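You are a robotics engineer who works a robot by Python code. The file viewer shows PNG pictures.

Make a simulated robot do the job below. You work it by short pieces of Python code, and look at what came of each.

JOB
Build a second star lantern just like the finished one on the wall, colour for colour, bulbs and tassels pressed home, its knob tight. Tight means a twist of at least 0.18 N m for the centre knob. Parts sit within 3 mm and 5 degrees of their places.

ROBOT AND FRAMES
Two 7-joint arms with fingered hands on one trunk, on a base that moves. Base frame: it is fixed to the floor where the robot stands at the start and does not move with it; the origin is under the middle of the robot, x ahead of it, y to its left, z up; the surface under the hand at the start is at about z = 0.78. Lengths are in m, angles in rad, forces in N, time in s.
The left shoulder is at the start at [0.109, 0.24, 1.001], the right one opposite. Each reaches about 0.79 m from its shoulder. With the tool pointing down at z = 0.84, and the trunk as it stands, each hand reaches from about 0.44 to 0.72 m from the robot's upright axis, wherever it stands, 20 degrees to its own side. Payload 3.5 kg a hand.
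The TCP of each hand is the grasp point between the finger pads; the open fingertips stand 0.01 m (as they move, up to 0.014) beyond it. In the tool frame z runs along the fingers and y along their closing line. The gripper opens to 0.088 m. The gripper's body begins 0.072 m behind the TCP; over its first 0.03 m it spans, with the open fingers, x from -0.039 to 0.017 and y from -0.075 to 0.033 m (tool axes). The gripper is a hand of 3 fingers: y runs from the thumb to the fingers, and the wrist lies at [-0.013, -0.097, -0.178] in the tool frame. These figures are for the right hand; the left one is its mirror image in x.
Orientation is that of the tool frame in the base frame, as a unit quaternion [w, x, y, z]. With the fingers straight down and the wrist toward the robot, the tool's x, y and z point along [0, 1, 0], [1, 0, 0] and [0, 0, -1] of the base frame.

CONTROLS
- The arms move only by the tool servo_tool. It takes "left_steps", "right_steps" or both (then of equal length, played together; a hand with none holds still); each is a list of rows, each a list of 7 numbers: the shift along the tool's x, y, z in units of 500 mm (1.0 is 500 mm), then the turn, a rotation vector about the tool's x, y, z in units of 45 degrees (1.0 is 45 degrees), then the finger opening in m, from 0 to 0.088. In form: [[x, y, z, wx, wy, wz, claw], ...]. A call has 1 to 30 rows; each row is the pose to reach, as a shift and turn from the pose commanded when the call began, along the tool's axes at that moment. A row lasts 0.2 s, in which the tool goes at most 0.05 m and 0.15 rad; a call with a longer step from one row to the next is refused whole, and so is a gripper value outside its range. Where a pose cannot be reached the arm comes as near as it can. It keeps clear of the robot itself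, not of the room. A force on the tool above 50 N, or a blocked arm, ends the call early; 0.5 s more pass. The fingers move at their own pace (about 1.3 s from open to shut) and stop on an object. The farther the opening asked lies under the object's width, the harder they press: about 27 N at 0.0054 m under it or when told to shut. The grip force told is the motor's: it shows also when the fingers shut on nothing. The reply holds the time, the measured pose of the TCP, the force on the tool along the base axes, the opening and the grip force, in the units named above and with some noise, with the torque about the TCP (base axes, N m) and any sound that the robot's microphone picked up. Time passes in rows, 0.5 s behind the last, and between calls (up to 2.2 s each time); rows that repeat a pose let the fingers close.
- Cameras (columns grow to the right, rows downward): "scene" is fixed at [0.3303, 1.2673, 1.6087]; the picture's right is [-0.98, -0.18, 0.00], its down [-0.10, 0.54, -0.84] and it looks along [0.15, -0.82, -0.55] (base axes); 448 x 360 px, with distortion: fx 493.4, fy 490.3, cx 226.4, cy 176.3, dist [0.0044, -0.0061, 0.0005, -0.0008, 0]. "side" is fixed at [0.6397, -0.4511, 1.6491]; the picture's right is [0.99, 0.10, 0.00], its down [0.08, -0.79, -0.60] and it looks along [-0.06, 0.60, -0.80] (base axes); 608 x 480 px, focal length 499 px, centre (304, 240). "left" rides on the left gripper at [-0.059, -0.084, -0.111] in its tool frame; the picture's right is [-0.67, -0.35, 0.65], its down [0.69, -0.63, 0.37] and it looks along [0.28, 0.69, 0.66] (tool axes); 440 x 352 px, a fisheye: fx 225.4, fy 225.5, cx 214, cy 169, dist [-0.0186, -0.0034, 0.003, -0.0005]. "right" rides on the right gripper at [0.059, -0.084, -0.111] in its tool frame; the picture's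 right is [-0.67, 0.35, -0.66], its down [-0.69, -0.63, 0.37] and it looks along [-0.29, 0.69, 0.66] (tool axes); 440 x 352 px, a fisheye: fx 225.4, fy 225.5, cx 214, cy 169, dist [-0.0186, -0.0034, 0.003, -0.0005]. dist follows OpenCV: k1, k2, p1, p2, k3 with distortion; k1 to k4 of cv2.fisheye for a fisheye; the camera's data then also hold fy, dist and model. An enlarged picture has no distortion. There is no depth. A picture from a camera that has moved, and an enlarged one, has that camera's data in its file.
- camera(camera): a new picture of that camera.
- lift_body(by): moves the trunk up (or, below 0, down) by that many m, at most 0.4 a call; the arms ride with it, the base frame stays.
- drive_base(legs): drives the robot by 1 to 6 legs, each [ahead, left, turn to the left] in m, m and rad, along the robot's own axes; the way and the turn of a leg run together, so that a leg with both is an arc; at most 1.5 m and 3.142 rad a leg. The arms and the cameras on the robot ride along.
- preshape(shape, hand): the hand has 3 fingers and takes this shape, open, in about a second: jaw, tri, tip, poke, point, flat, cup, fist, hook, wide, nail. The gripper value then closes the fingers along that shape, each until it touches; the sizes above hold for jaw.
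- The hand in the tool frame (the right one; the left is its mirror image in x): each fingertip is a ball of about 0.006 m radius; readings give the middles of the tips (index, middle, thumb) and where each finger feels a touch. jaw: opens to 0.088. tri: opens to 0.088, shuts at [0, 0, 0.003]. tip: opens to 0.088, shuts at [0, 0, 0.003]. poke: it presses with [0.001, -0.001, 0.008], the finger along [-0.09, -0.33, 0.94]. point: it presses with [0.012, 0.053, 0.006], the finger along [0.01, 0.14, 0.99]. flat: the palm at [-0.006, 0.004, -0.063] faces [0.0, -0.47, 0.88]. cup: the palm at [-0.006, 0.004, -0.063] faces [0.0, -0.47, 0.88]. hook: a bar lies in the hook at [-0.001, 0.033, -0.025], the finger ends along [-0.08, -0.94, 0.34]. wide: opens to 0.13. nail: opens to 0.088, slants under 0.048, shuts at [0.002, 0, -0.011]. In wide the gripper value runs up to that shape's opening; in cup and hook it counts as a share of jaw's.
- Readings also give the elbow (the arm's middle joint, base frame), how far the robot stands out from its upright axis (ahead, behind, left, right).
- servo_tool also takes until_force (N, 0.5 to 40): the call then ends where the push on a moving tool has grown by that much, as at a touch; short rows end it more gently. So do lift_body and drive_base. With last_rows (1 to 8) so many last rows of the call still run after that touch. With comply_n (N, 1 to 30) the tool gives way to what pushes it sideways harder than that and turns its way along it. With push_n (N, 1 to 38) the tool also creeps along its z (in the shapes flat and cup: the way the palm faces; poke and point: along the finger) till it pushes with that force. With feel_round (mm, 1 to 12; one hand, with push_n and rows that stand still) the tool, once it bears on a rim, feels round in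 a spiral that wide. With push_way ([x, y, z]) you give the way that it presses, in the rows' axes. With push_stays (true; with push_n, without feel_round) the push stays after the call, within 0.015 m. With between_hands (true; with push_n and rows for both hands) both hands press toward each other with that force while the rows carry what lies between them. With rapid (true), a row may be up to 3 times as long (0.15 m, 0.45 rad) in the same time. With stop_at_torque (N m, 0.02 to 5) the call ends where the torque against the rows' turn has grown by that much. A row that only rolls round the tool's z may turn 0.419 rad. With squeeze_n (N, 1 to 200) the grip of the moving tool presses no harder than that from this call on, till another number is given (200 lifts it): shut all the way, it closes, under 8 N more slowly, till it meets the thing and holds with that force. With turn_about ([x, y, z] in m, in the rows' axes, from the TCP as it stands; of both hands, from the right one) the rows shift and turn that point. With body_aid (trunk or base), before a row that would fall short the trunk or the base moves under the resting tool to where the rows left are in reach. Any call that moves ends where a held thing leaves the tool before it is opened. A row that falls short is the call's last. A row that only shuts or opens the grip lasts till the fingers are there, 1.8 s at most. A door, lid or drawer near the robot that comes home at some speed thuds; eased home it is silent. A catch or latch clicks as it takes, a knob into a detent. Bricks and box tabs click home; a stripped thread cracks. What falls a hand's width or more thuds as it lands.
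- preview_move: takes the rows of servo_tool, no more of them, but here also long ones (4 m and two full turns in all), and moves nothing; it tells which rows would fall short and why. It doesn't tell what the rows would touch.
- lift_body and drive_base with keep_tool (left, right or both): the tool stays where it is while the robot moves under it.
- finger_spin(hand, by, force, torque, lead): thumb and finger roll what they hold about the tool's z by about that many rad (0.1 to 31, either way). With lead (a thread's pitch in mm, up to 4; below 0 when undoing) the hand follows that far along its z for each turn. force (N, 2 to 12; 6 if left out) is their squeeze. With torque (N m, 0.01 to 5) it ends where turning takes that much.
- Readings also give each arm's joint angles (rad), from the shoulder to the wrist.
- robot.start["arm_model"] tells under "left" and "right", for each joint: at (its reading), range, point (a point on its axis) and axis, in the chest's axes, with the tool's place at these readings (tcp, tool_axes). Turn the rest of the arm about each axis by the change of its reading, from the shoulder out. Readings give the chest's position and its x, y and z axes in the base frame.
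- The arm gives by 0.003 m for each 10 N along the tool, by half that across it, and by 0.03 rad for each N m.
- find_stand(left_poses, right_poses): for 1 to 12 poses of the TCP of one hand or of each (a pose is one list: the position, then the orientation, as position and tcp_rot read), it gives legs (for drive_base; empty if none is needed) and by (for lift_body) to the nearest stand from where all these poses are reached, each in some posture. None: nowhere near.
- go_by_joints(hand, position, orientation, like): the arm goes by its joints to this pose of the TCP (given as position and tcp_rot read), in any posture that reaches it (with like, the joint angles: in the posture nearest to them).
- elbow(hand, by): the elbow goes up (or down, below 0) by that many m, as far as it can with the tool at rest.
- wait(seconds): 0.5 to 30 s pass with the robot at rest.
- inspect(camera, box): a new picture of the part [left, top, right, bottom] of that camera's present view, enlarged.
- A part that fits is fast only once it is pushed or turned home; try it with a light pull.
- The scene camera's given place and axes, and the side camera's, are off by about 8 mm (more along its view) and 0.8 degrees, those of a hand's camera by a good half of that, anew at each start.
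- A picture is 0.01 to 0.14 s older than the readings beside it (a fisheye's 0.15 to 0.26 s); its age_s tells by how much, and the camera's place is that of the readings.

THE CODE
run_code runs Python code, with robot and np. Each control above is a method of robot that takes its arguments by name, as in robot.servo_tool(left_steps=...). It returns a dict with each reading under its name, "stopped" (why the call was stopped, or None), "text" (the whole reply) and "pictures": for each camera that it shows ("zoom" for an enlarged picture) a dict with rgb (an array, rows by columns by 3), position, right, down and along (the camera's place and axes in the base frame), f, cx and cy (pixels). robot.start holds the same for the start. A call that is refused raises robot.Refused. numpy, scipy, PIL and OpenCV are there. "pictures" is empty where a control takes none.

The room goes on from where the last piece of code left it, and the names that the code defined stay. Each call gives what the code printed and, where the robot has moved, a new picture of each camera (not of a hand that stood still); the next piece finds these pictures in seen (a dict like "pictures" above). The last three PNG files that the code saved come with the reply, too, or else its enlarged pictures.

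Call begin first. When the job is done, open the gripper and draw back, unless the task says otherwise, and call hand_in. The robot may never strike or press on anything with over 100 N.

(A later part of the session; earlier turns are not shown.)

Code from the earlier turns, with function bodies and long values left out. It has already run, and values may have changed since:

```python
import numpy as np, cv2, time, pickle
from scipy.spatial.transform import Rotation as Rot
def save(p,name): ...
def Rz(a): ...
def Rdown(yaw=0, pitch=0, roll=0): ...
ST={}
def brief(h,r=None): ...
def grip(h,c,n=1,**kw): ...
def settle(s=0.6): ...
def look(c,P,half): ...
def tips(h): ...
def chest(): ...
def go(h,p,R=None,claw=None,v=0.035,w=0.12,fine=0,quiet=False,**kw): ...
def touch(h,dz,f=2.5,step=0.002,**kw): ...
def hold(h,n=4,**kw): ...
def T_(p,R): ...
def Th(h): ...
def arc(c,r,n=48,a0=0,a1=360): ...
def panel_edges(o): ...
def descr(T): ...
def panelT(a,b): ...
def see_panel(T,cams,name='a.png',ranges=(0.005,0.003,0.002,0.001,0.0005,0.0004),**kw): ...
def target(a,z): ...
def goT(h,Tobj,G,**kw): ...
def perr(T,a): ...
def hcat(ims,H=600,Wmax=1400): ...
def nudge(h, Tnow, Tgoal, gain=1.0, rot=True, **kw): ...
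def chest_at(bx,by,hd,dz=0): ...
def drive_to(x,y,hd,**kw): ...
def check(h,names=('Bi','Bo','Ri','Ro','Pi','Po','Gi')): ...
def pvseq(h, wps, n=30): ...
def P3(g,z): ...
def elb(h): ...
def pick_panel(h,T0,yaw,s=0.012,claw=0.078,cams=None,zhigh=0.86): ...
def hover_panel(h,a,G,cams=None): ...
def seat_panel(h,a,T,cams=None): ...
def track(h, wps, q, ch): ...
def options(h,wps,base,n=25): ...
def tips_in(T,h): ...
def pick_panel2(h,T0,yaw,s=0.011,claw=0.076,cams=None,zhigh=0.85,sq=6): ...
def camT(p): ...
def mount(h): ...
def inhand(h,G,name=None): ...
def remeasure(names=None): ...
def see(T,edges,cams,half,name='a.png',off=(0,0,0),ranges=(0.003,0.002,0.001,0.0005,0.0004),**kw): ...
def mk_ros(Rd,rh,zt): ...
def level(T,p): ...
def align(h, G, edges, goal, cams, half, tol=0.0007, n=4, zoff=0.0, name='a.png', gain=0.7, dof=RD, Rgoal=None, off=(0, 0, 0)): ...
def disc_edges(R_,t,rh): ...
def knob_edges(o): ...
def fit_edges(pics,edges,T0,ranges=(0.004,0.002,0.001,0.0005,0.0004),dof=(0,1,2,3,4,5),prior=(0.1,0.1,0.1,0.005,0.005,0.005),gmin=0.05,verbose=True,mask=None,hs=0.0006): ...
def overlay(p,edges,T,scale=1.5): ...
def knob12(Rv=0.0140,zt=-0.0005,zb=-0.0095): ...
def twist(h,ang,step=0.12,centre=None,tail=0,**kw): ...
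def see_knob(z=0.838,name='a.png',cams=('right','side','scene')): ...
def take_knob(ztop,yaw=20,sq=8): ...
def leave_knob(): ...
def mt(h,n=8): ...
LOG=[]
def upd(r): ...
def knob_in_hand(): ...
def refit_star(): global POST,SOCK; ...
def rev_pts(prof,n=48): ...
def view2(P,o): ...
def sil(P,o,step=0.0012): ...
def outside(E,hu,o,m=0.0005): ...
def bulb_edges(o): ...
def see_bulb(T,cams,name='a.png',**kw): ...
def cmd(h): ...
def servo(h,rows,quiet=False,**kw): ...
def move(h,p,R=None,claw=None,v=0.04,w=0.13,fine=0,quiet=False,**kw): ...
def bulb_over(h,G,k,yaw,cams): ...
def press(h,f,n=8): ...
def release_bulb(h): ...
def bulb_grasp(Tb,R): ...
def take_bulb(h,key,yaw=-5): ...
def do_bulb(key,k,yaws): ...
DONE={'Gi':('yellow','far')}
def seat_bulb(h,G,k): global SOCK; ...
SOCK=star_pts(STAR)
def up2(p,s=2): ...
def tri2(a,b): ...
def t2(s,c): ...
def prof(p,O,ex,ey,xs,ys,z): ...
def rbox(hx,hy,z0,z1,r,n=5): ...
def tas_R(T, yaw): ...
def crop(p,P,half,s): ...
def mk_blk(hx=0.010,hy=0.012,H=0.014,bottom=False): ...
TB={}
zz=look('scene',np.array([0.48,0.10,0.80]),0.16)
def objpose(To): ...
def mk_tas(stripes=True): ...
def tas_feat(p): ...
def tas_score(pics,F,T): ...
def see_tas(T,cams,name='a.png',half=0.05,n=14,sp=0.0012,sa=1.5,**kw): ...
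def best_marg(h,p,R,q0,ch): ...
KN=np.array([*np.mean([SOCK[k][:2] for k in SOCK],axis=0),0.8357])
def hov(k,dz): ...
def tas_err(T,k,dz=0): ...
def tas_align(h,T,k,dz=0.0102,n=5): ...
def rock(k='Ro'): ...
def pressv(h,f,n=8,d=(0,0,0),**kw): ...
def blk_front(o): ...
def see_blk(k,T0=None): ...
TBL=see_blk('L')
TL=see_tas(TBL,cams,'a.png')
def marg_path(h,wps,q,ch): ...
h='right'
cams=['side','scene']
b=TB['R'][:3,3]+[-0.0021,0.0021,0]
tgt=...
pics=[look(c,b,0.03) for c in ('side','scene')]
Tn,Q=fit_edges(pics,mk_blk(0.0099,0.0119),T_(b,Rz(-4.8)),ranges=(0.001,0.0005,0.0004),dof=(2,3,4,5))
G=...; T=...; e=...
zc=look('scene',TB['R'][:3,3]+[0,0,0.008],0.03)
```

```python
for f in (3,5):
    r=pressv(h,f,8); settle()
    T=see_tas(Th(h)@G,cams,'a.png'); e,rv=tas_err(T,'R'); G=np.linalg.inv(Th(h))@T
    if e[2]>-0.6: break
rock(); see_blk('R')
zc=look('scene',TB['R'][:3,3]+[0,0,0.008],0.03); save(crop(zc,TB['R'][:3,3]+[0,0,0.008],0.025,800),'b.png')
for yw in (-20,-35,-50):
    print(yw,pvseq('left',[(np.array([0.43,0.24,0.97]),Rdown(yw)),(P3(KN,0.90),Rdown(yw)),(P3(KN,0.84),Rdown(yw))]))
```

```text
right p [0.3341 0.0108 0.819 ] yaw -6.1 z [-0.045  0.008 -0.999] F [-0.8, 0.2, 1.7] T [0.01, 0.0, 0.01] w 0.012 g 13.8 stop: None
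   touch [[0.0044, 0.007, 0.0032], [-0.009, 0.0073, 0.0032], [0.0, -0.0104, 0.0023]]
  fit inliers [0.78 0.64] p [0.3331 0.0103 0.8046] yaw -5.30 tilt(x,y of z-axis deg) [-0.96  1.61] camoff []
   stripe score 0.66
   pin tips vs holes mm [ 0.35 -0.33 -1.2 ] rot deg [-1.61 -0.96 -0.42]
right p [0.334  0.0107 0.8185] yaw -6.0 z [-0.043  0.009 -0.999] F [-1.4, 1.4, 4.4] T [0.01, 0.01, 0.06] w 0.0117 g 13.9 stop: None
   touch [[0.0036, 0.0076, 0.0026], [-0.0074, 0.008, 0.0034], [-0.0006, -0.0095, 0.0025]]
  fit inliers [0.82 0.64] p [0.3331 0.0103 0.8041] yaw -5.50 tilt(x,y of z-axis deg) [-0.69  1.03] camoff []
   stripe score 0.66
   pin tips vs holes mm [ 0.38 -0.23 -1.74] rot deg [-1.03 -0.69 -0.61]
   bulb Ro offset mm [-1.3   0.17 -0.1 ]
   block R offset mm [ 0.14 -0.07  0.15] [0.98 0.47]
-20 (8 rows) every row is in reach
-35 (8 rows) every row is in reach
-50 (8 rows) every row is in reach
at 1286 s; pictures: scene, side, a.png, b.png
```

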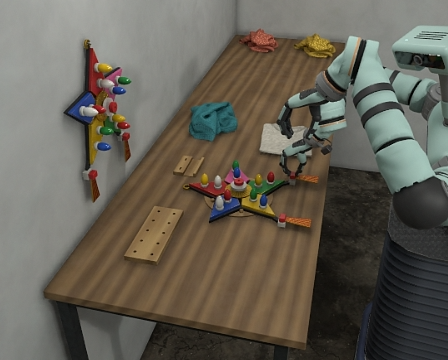

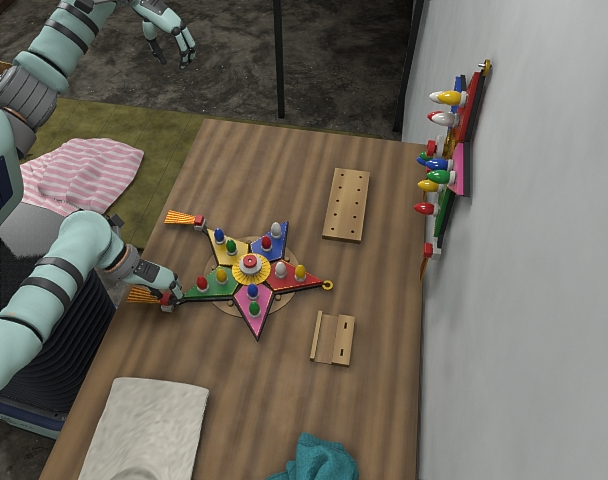

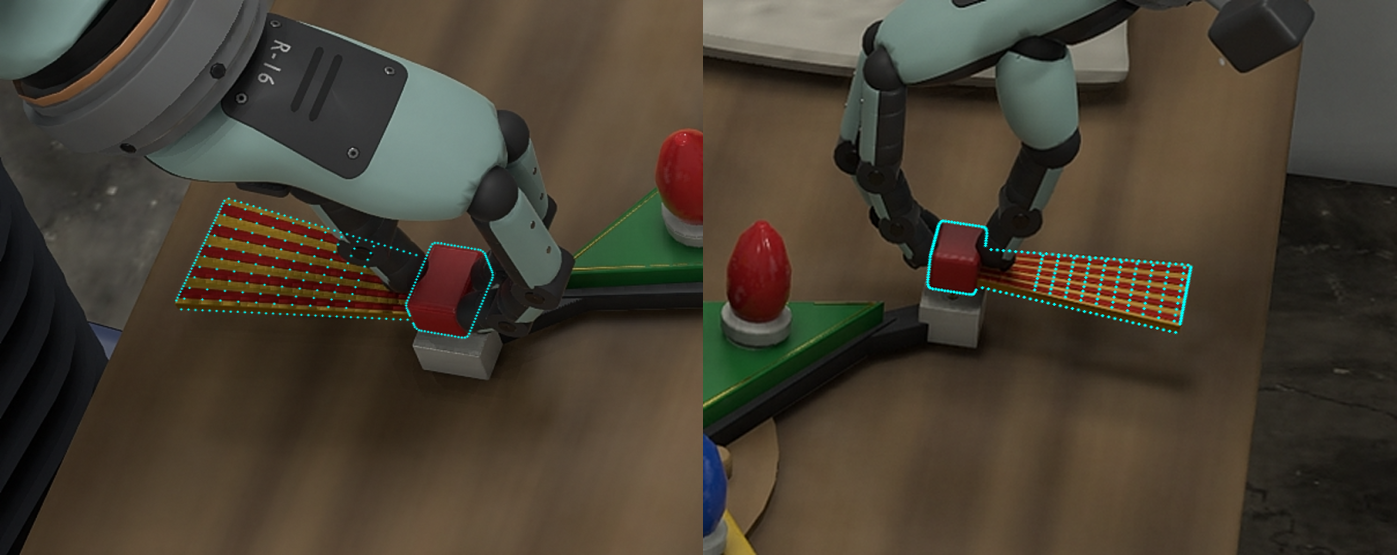

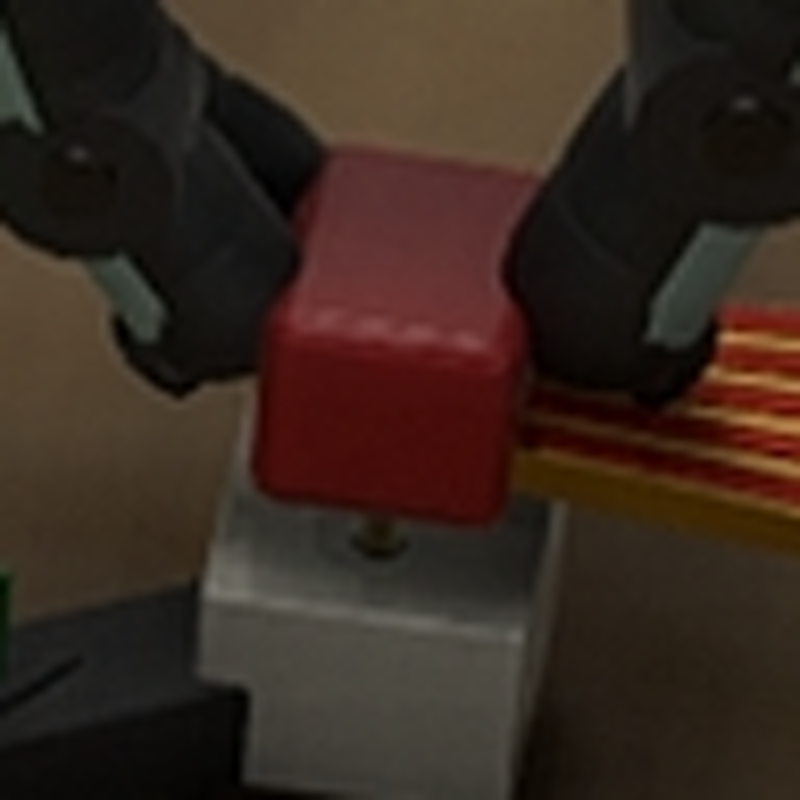

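```python
KN=np.array([0.4828,0.1009,0.8357]); Rk_=Rdown(-45)
go('left',np.array([0.43,0.24,0.97]),Rk_,claw=0.003,v=0.025,quiet=True); brief('right')
gk_=KN-Rk_@np.array([0.0012,0.002,0])
go('left',P3(gk_,0.89),Rk_,v=0.02,quiet=True); elb('left'); brief('right')
go('left',P3(gk_,0.854),Rk_,v=0.005,quiet=True); print(tips('left')-KN)
touch('left',0.013,f=2.5,step=0.001)
r=pressv('left',10,8,push_stays=True); brief('right'); print(tips('left')-KN); settle()
zc=look('side',np.array([0.42,0.05,0.83]),0.11); save(cv2.resize(zc['rgb'],None,fx=2,fy=2,interpolation=cv2.INTER_CUBIC),'a.png')
```

```text
right p [0.3352 0.0106 0.8185] yaw -6.1 z [-0.045  0.008 -0.999] F [-0.5, 1.0, 2.1] T [-0.01, 0.01, 0.03] w 0.0117 g 14.1 stop: None
  elbow [0.2776, 0.4298, 1.0833] q [1.984, 1.093, -1.456, 1.658, 1.806, -1.077, 0.785]
right p [0.3351 0.0105 0.8183] yaw -6.2 z [-0.043  0.009 -0.999] F [0.0, 0.4, 3.9] T [-0.03, 0.02, 0.0] w 0.0117 g 13.9 stop: None
[[-0.0001 -0.0069  0.0163]
 [ 0.0098  0.0032  0.0147]
 [-0.007   0.0072  0.016 ]]
left p [0.4803 0.1009 0.8455] yaw -44.7 z [-0.003  0.001 -1.   ] F [-1.7, 0.5, 1.6] T [0.01, -0.04, 0.01] w 0.0029 g 0.1 stop: stopped in row 12 (left hand): the force on the tool changed by as much as was asked; the commanded pose now lies on the row's line, as far along as the tool got
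   touch [[-0.0084, 0.0083, 0.0102], [0.0059, 0.0048, 0.0099], None]
left p [0.4805 0.1009 0.8452] yaw -44.6 z [ 0.002 -0.004 -1.   ] F [-1.4, 0.8, 10.0] T [-0.08, 0.04, -0.01] w 0.0036 g 0.0 stop: None
   touch [[-0.0079, 0.0088, 0.0097], [0.0051, 0.0059, 0.0111], [0.0025, -0.011, 0.0099]]
right p [0.3347 0.0106 0.8183] yaw -6.0 z [-0.042  0.011 -0.999] F [1.0, 0.7, 1.4] T [0.02, -0.04, 0.04] w 0.0117 g 13.7 stop: None
[[-0.0008 -0.0086  0.0068]
 [ 0.0094  0.0013  0.0067]
 [-0.009   0.0059  0.0068]]
at 1298 s; pictures: scene, left, side, a.png
```

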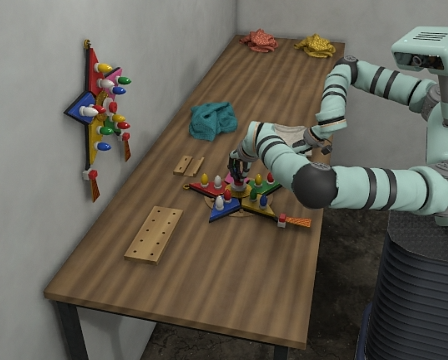

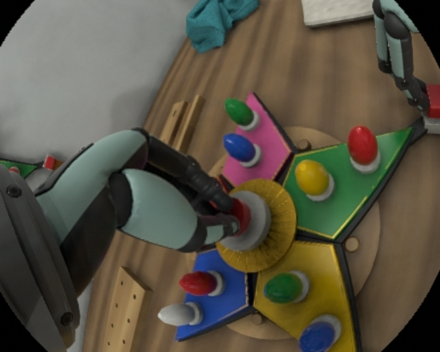

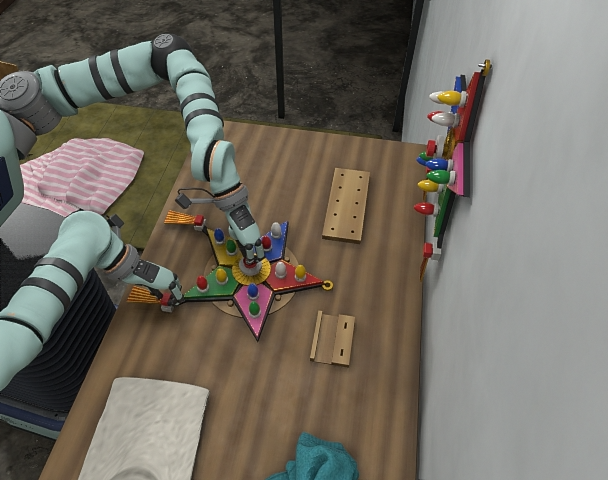

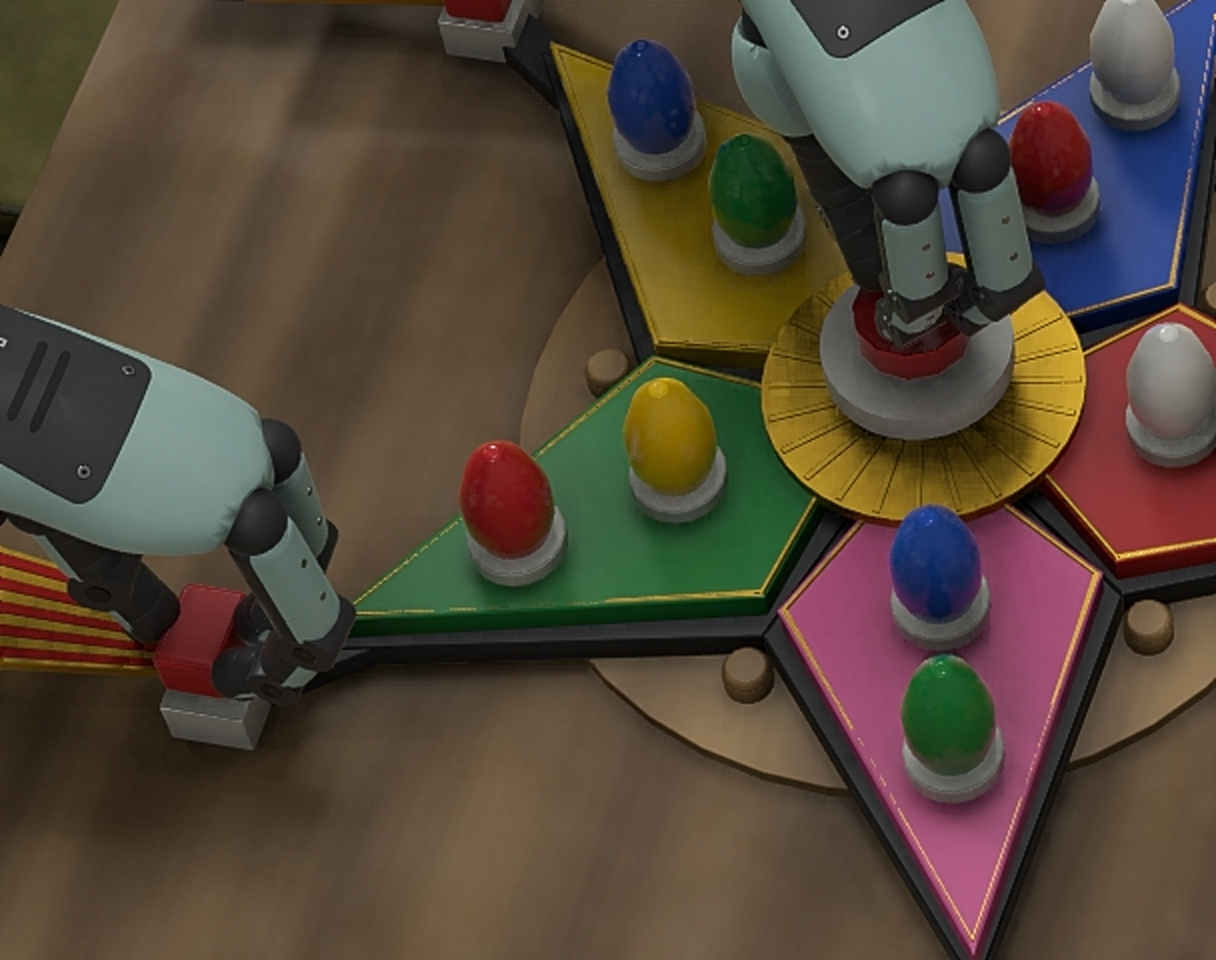

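```python
n0=len(LOG)
for f in (8,11,13):
    r=pressv('right',f,10); brief('left'); settle(); Tb=rock()
    if Tb[2,3]-SOCK['Ro'][2]>0.001: print('rocks'); break
    if any('snap' in l[1] for l in LOG[n0:]): break
zs=look('side',TB['R'][:3,3]+[0,0,0.008],0.03); save(crop(zs,TB['R'][:3,3]+[0,0,0.008],0.025,800),'b.png')
```

```text
right p [0.3327 0.0119 0.8129] yaw -6.0 z [-0.042  0.011 -0.999] F [1.0, 0.2, 6.1] T [-0.03, -0.02, 0.03] w 0.0116 g 14.1 stop: None
   touch [[0.0047, 0.0078, 0.0038], [-0.0091, 0.0078, 0.0036], [0.0012, -0.009, 0.0035]]
left p [0.4806 0.1009 0.8455] yaw -44.6 z [-0.    -0.004 -1.   ] F [0.7, 1.1, 11.0] T [-0.02, -0.01, 0.01] w 0.003 g 0.2 stop: None
   bulb Ro offset mm [-1.19  0.2  -0.08]
   >> heard: snap
right p [0.3332 0.0112 0.8121] yaw -6.1 z [-0.039  0.011 -0.999] F [-1.3, -0.4, 10.0] T [0.02, 0.07, -0.01] w 0.0115 g 14.0 stop: None
   touch [[0.0054, 0.0085, 0.0043], [-0.0088, 0.0082, 0.0043], [0.0008, -0.01, 0.0038]]
left p [0.4805 0.1011 0.8454] yaw -44.6 z [ 0.002 -0.004 -1.   ] F [0.5, -0.3, 10.0] T [-0.11, -0.02, -0.01] w 0.0033 g 0.1 stop: None
   bulb Ro offset mm [-1.14 -0.24 -0.08]
at 1304 s; pictures: scene, right, side, b.png
```

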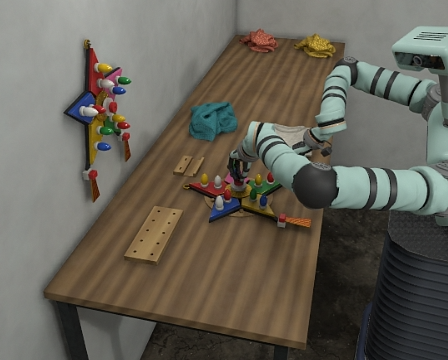

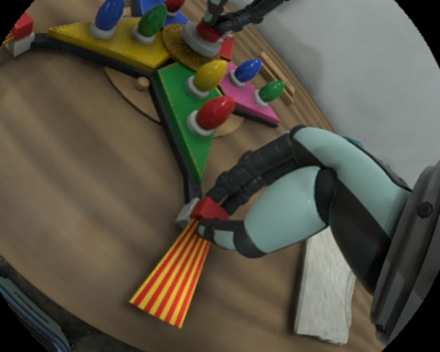

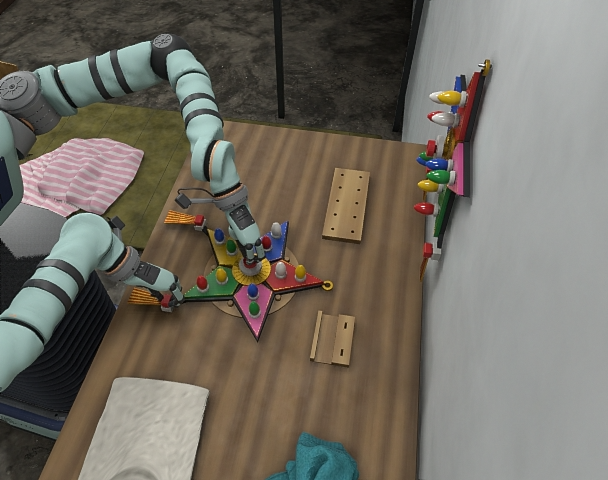

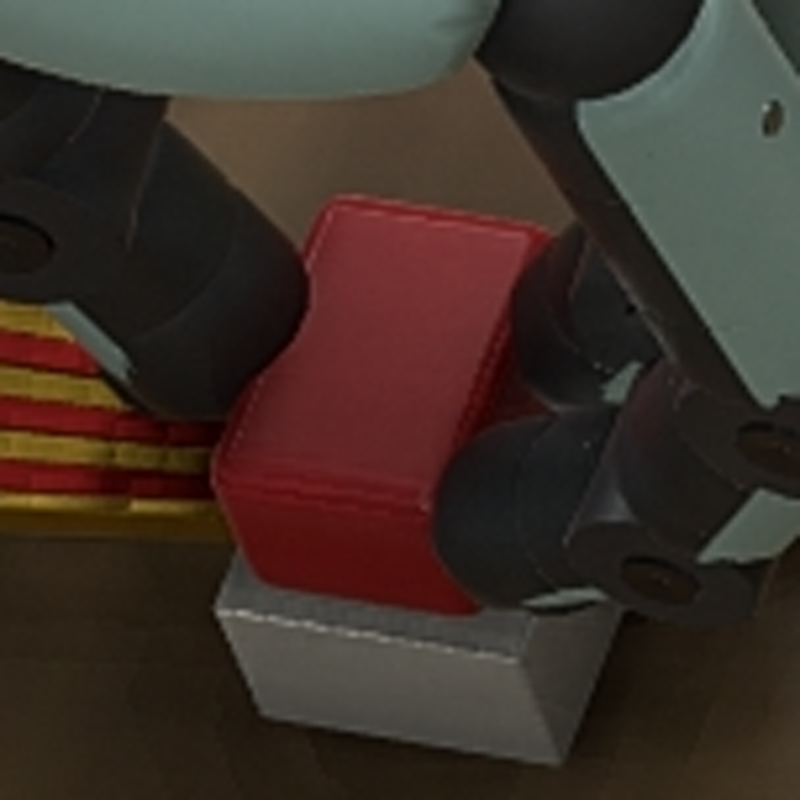

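```python
r=pressv('right',1,8); 
p,R=cmd('right'); go('right',p+[0,0,0.0008],R,v=0.001,quiet=True)
grip('right',0.026); p,R=cmd('right')
r=go('right',p+[0,0,0.025],R,v=0.004,quiet=True,until_force=4)
p,R=cmd('right'); go('right',P3(p,0.90),R,v=0.015,quiet=True)
p,R=cmd('left'); go('left',p+[0,0,0.008],R,v=0.001,quiet=True); go('left',P3(p,0.90),R,v=0.01,quiet=True)
go('left',np.array([0.43,0.24,1.0]),Rdown(-25),v=0.03,quiet=True); go('left',np.array([0.33,0.33,1.12]),Rdown(-10),v=0.03,quiet=True)
go('right',np.array([0.30,-0.20,0.97]),Rdown(-10),v=0.03,quiet=True); settle()
TBR=see_blk('R'); TBL=see_blk('L',TBL); rock()
TR_=see_tas(TBR,cams,'a.png'); print((TR_[:3,3]-TBR[:3,3])*1000)
TL=see_tas(TL,cams,'b.png'); print((TL[:3,3]-TBL[:3,3])*1000)
```

```text
right p [0.3334 0.011  0.8123] yaw -6.0 z [-0.043  0.009 -0.999] F [-1.0, 0.3, 2.6] T [0.02, 0.02, 0.07] w 0.0117 g 14.1 stop: None
   touch [[0.0046, 0.0074, 0.0031], [-0.0075, 0.0081, 0.003], [-0.0002, -0.0092, 0.0033]]
right p [0.3334 0.0112 0.8118] yaw -6.0 z [-0.043  0.009 -0.999] F [-1.0, 0.4, -0.1] T [-0.01, 0.03, -0.02] w 0.0264 g 0.0 stop: None
   touch [None, None, [0.003, -0.0228, 0.0101]]
  !! off target 0.004561797891182801 0.5203020116243358
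   block R offset mm [0.09 0.04 0.17] [0.94 0.55]
   block L offset mm [0.73 1.9  0.05] [0.63 0.45]
   bulb Ro offset mm [-1.12 -0.33 -0.09]
  fit inliers [0.88 0.61] p [0.3329 0.0104 0.7982] yaw -5.06 tilt(x,y of z-axis deg) [-1.07 -0.44] camoff []
   stripe score 0.71
[-0.0428 -0.0239  0.2171]
  fit inliers [0.79 0.51] p [0.3509 0.2155 0.7985] yaw -4.92 tilt(x,y of z-axis deg) [-1.03 -1.34] camoff []
   stripe score 0.67
[-0.0457  0.0535  0.6498]
at 1323 s; pictures: scene, right, left, side, a.png, b.png
```

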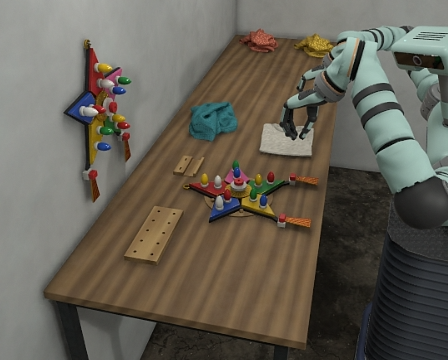

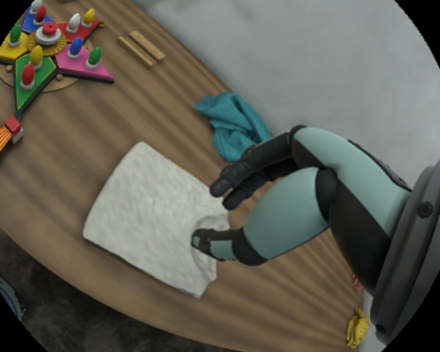

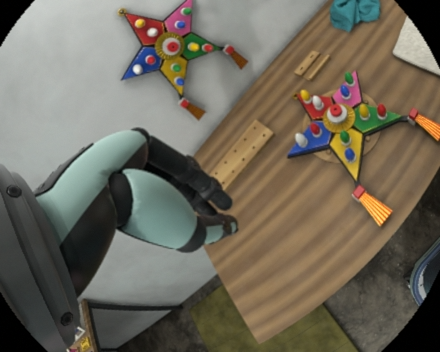

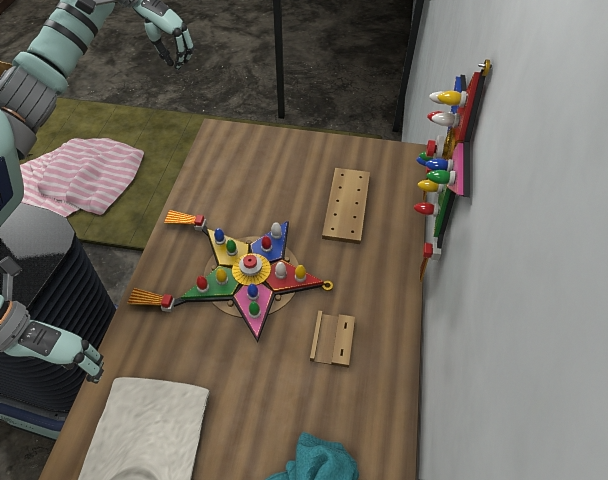

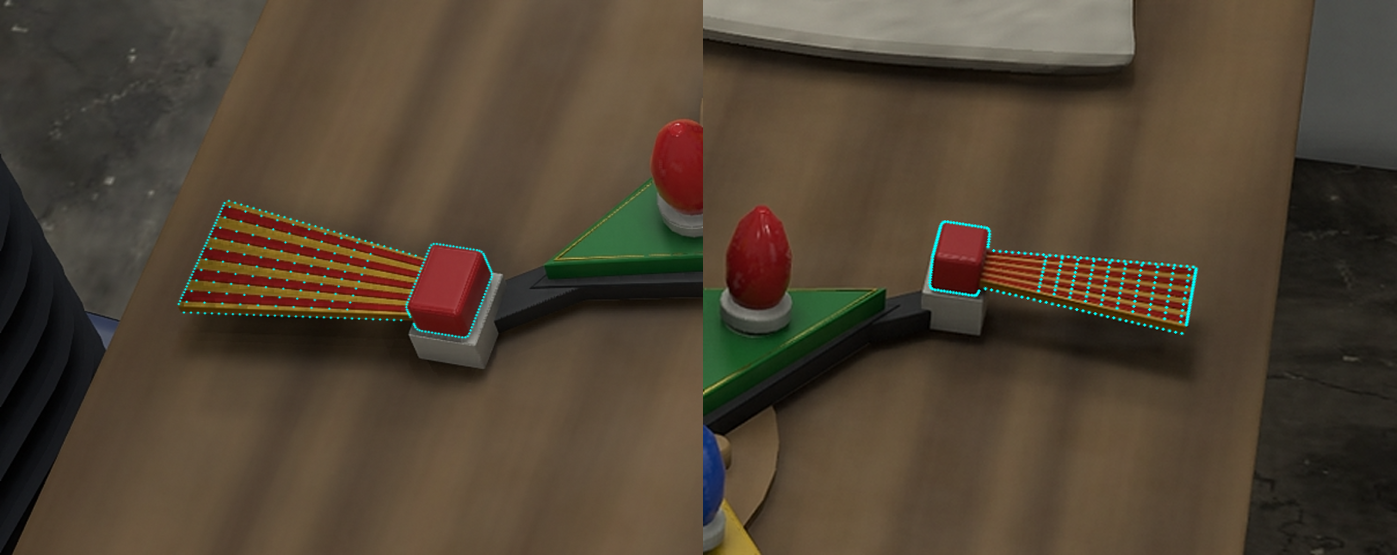

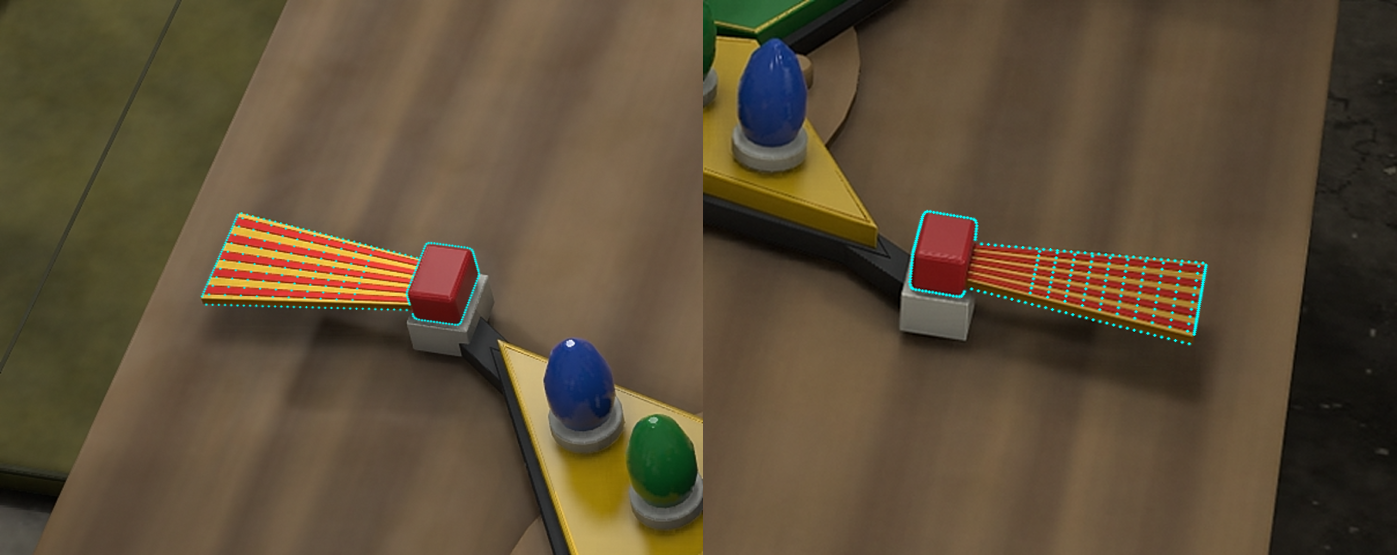

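```python
grip('left',0.06,quiet=True); settle()
mid=(TBR[:3,3]+TBL[:3,3])/2; d=TBL[:3,3]-TBR[:3,3]; th=np.degrees(np.arctan2(d[1],d[0]))-90
C0=np.mean([SOCK[k][:2] for k in SOCK],axis=0); th0=np.degrees(np.arctan2(*(SOCK['Ro']-SOCK['Ri'])[[1,0]]))
Cn=mid[:2]+0.1416*np.array([np.cos(np.radians(th)),np.sin(np.radians(th))]); print('centre',Cn,'heading',th,'old',C0,th0)
for k in SOCK:
    P=np.r_[Cn+Rz(th-th0)[:2,:2]@(SOCK[k][:2]-C0),SOCK[k][2]]
    Tb=see_bulb(T_(P,np.eye(3)),['side','scene'],None,ranges=(0.002,0.001,0.0005,0.0004),verbose=False)
    print(k,DONE[k][0],((Tb[:3,3]-P)*1000).round(2),'tilt %.1f'%np.degrees(np.arccos(Tb[2,2])))
try:
    Tk2=see_knob(0.8357,None,('side','scene'))
except Exception as ex_: print(ex_)
print([l for l in LOG])
zw=look('left',np.array([0.82,0.19,1.06]),0.24); zt_=look('left',np.array([0.45,0.10,0.81]),0.22)
save(hcat([zw['rgb'],zt_['rgb']],H=700),'a.png')
zs=look('side',np.array([0.46,0.10,0.81]),0.17); save(cv2.resize(zs['rgb'],None,fx=2,fy=2,interpolation=cv2.INTER_CUBIC),'b.png')
zc=look('scene',np.array([0.81,0.19,1.06]),0.24); save(cv2.resize(zc['rgb'],None,fx=2.5,fy=2.5,interpolation=cv2.INTER_CUBIC),'c.png')
```

```text
centre [0.483  0.1005] heading -5.029975205631516 old [0.4843 0.1002] -4.640759729582383
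Ri white [ 0.4  -0.17 -0.22] tilt 0.5
Ro yellow [ 0.36 -0.12 -0.05] tilt 0.6
Bi red [ 0.3  -0.16 -0.17] tilt 0.7
Bo white [ 0.29 -0.06 -0.25] tilt 0.2
Yi green [ 0.36 -0.2  -0.28] tilt 0.3
Yo blue [ 0.31 -0.11 -0.33] tilt 0.5
Gi yellow [ 0.34 -0.25 -0.14] tilt 0.4
Go red [ 0.35 -0.17 -0.39] tilt 0.6
Pi blue [ 0.34 -0.15 -0.12] tilt 0.4
Po green [ 0.14  0.38 -0.77] tilt 0.6
  fit inliers [0.86 0.82] p [0.4833 0.1005 0.8357] yaw 2.78 tilt(x,y of z-axis deg) [-0.14  0.94] camoff []
unknown file extension: 
[(831.7, "stopped in row 12 (left hand): the force on the tool changed by as much as was asked; the commanded pose now lies on the row's line, as far along as the tool got"), (837.1, 'heard: snap'), (863.7, "stopped in row 12 (left hand): the force on the tool changed by as much as was asked; the commanded pose now lies on the row's line, as far along as the tool got"), (866.3, 'heard: snap'), (891.9, "stopped in row 13 (left hand): the force on the tool changed by as much as was asked; the commanded pose now lies on the row's line, as far along as the tool got"), (894.4, 'heard: snap'), (919.4, "stopped in row 11 (left hand): the force on the tool changed by as much as was asked; the commanded pose now lies on the row's line, as far along as the tool got"), (922.1, 'heard: snap'), (950.0, "stopped in row 12 (left hand): the force on the tool changed by as much as was asked; the commanded pose now lies on the row's line, as far along as the tool got"), (952.5, 'heard: snap'), (980.7, "stopped in row 12 (left hand): the force on the tool changed by as much as was asked; the commanded pose now lies on the row's line, as far along as the tool got"), (983.3, 'heard: snap'), (1011.0, "stopped in row 13 (left hand): the force on the tool changed by as much as was asked; the commanded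 pose now lies on the row's line, as far along as the tool got"), (1013.7, 'heard: snap'), (1041.6, "stopped in row 11 (left hand): the force on the tool changed by as much as was asked; the commanded pose now lies on the row's line, as far along as the tool got"), (1044.2, 'heard: snap'), (1073.0, "stopped in row 13 (left hand): the force on the tool changed by as much as was asked; the commanded pose now lies on the row's line, as far along as the tool got"), (1075.6, 'heard: snap'), (1104.1, "stopped in row 11 (left hand): the force on the tool changed by as much as was asked; the commanded pose now lies on the row's line, as far along as the tool got"), (1106.6, 'heard: snap'), (1119.8, "stopped in row 11 (left hand): the force on the tool changed by as much as was asked; the commanded pose now lies on the row's line, as far along as the tool got"), (1124.1, "stopped in row 4 (left hand): the force on the tool changed by as much as was asked; the commanded pose now lies on the row's line, as far along as the tool got"), (1176.7, "stopped in row 10 (left hand): the force on the tool changed by as much as was asked; the commanded pose now lies on the row's line, as far along as the tool got"), (1201.3, "stopped in row 8 (right hand): the force on the tool changed by as much as was asked; the commanded pose now lies on the row's line, as far along as the tool got"), (1205.7, 'heard: snap'), (1239.3, "stopped in row 7 (right hand): the force on the tool changed by as much as was asked; the commanded pose now lies on the row's line, as far along as the tool got"), (1279.3, "stopped in row 7 (right hand): the force on the tool changed by as much as was asked; the commanded pose now lies on the row's line, as far along as the tool got"), (1295.3, "stopped in row 12 (left hand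): the force on the tool changed by as much as was asked; the commanded pose now lies on the row's line, as far along as the tool got"), (1303.5, 'heard: snap')]
at 1325 s; pictures: scene, left, side, a.png, b.png, c.png
```

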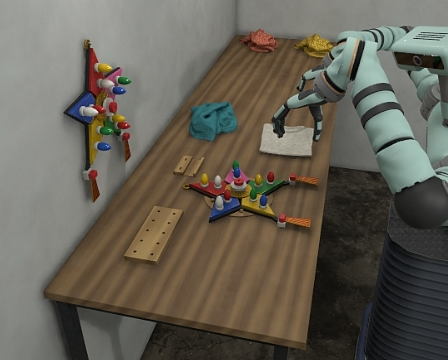

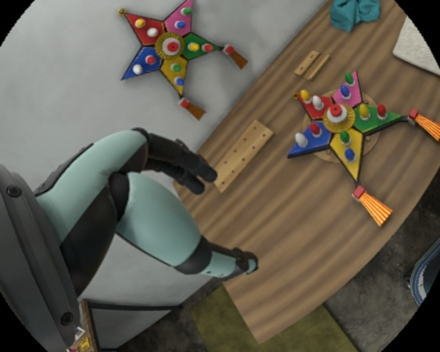

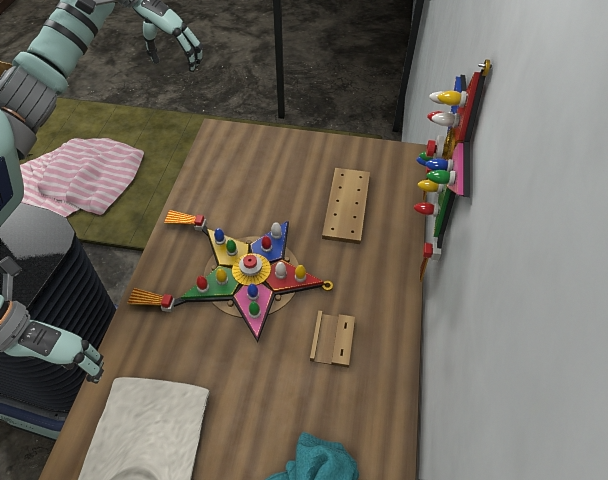

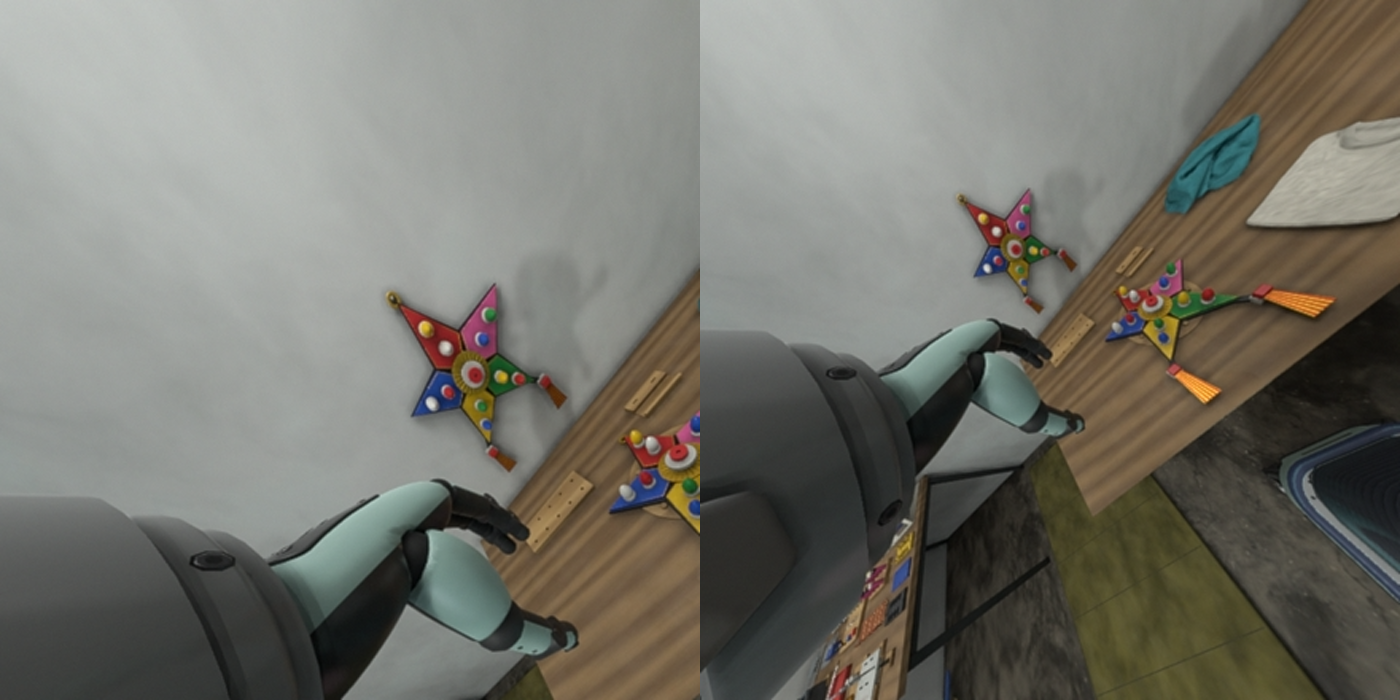

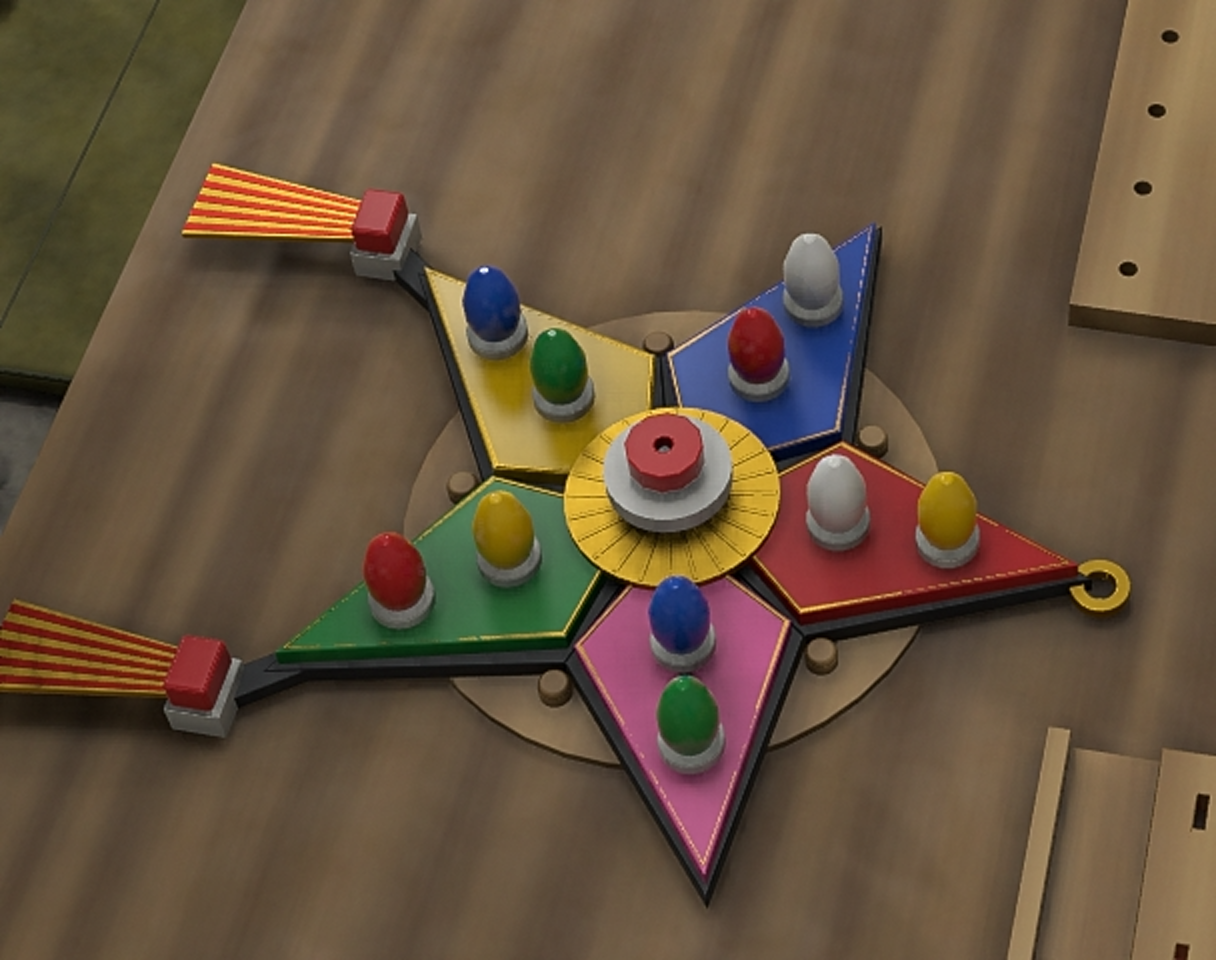

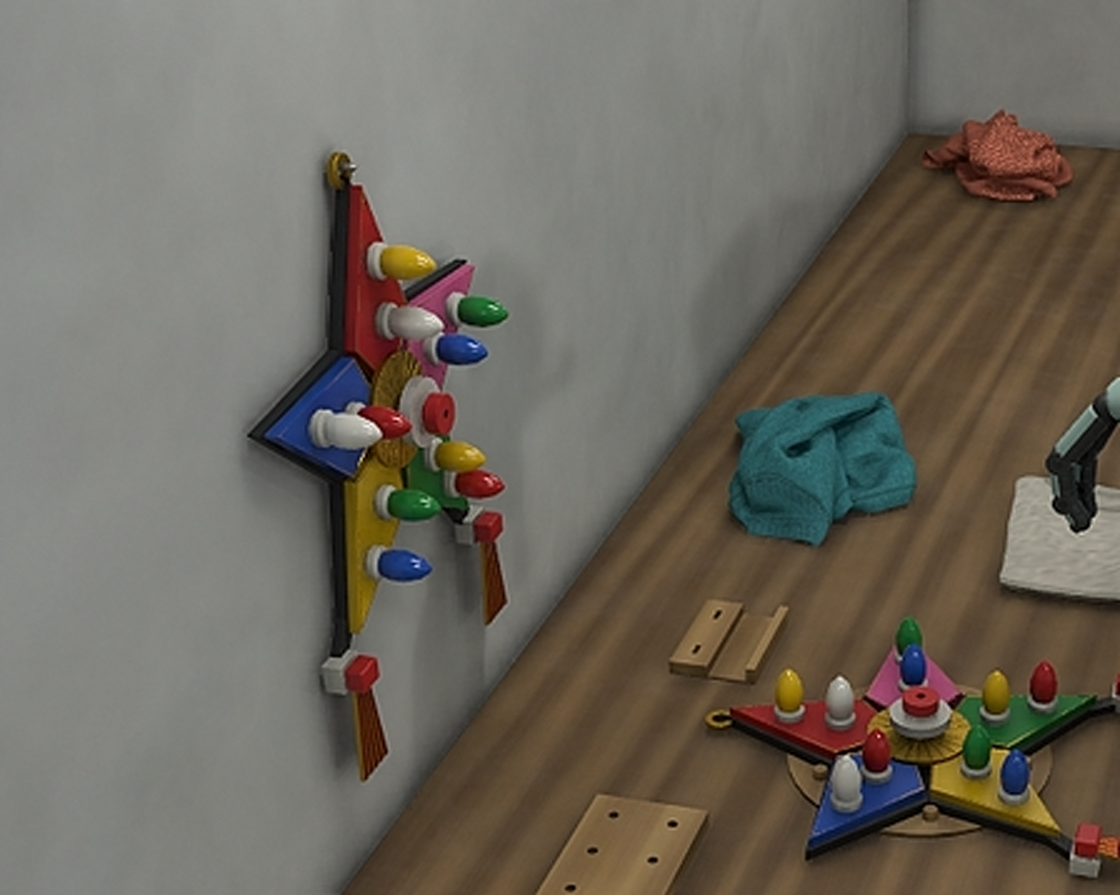

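```python
kf=knob12()
def knob_yaw(p,c):
    out=[]
    for y0 in range(0,30,3):
        Tn_,Q=fit_edges([p],kf,T_(np.array(c),Rz(y0)),ranges=(0.001,0.0005,0.0004),dof=(2,3,4),verbose=False)
        out.append((round(Q[0],2),round(np.degrees(np.arctan2(Tn_[1,0],Tn_[0,0]))%30,1)))
    return sorted(out)[::-1][:4]
print('before hold-down (scene, 1115 s), star heading -4.24:',knob_yaw(zz,[0.4843,0.1002,0.8357]))
print('now (scene), star heading %.2f:'%th,knob_yaw(look('scene',np.array([0.48,0.10,0.80]),0.16),[0.4833,0.1005,0.8357]))
for nm_ in ('Tk','kn','ck','Tw','Tr'):
    v_=globals().get(nm_)
    if isinstance(v_,np.ndarray) and v_.shape==(4,4): print(nm_,descr(v_))
for a_ in 'RBYGP':
    Pi_=np.r_[Cn+Rz(th-th0)[:2,:2]@(SOCK[a_+'i'][:2]-C0),0.7998]+[0.0003,-0.00015,0]; Po_=np.r_[Cn+Rz(th-th0)[:2,:2]@(SOCK[a_+'o'][:2]-C0),0.7998]+[0.0003,-0.00015,0]
    T0_=panelT(Pi_,Po_); Tp_,_=see_panel(T0_,['side','scene'],None,ranges=(0.0015,0.001,0.0005,0.0004),verbose=False)
    print('panel',a_,((Tp_[:3,3]-T0_[:3,3])*1000).round(2),'angle %.1f'%np.degrees(Rot.from_matrix(Tp_[:3,:3]@T0_[:3,:3].T).magnitude()))
go('right',np.array([0.28,-0.34,1.02]),Rdown(-25),claw=0.07,quiet=True); grip('left',0.07,quiet=True)
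r=robot.wait(seconds=3); print(r['stopped'], r.get('heard'))
```

```text
before hold-down (scene, 1115 s), star heading -4.24: [(0.68, np.float64(5.6)), (0.64, np.float64(7.8)), (0.59, np.float64(12.2)), (0.55, np.float64(26.0))]
now (scene), star heading -5.03: [(0.59, np.float64(3.0)), (0.56, np.float64(28.8)), (0.52, np.float64(4.9)), (0.51, np.float64(22.9))]
Tw p [0.7405 0.0914 0.788 ] yaw 0.00 tilt(x,y of z-axis deg) [ 0.11 -0.04]
Tr p [0.484  0.1011 0.8139] yaw -0.00 tilt(x,y of z-axis deg) [-0.15 -0.02]
panel R [-0.61 -0.05  0.29] angle 0.8
panel B [-0.71 -0.86  0.39] angle 0.5
panel Y [ 0.34 -0.61 -0.07] angle 0.5
panel G [0.53 1.04 0.5 ] angle 0.3
panel P [0.16 0.11 0.08] angle 0.3
None None
at 1330 s; pictures: scene, right, left, side, 3473_zoom.png, 3475_zoom.png, 3477_zoom.png
```

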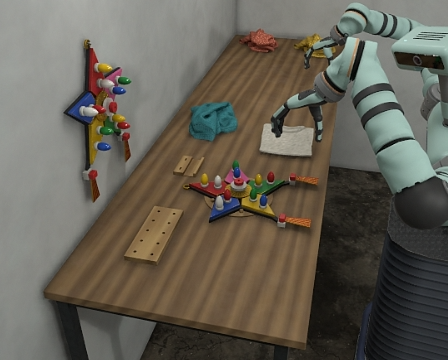

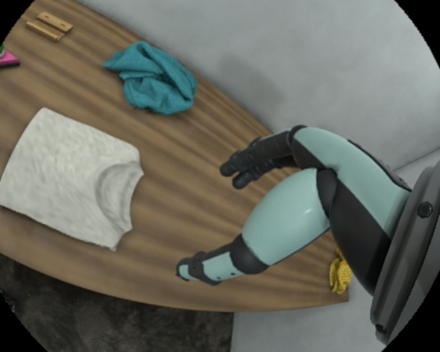

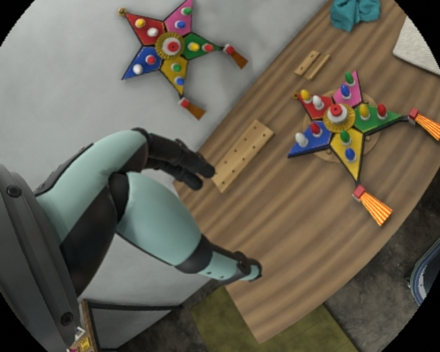

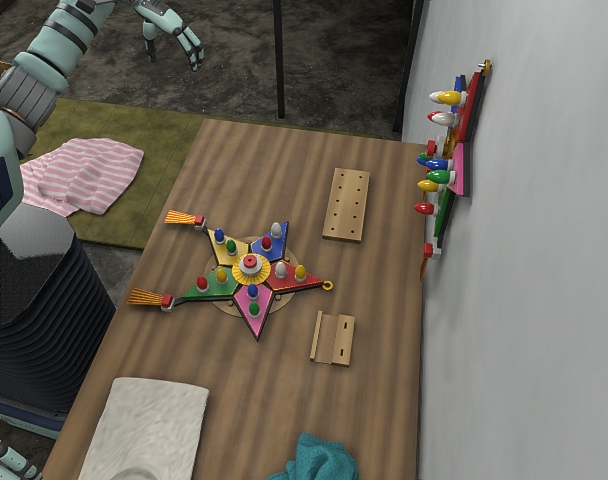

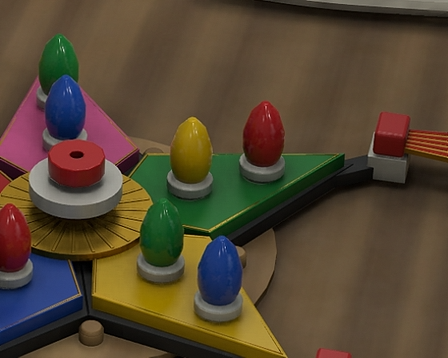

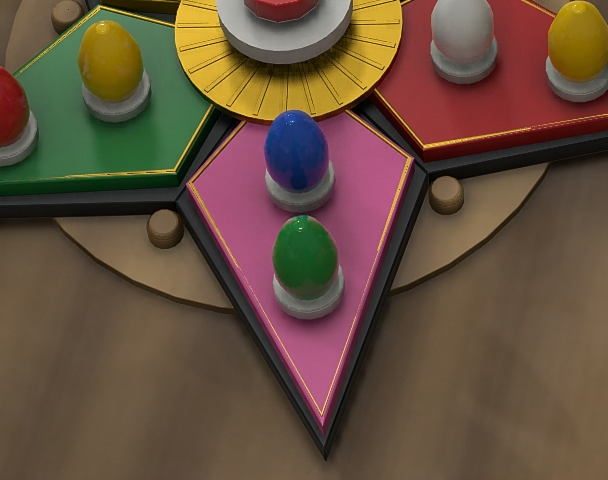

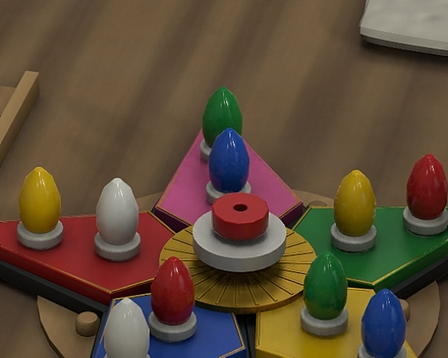

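Request:
hand_in()

```text
Handed in.
```

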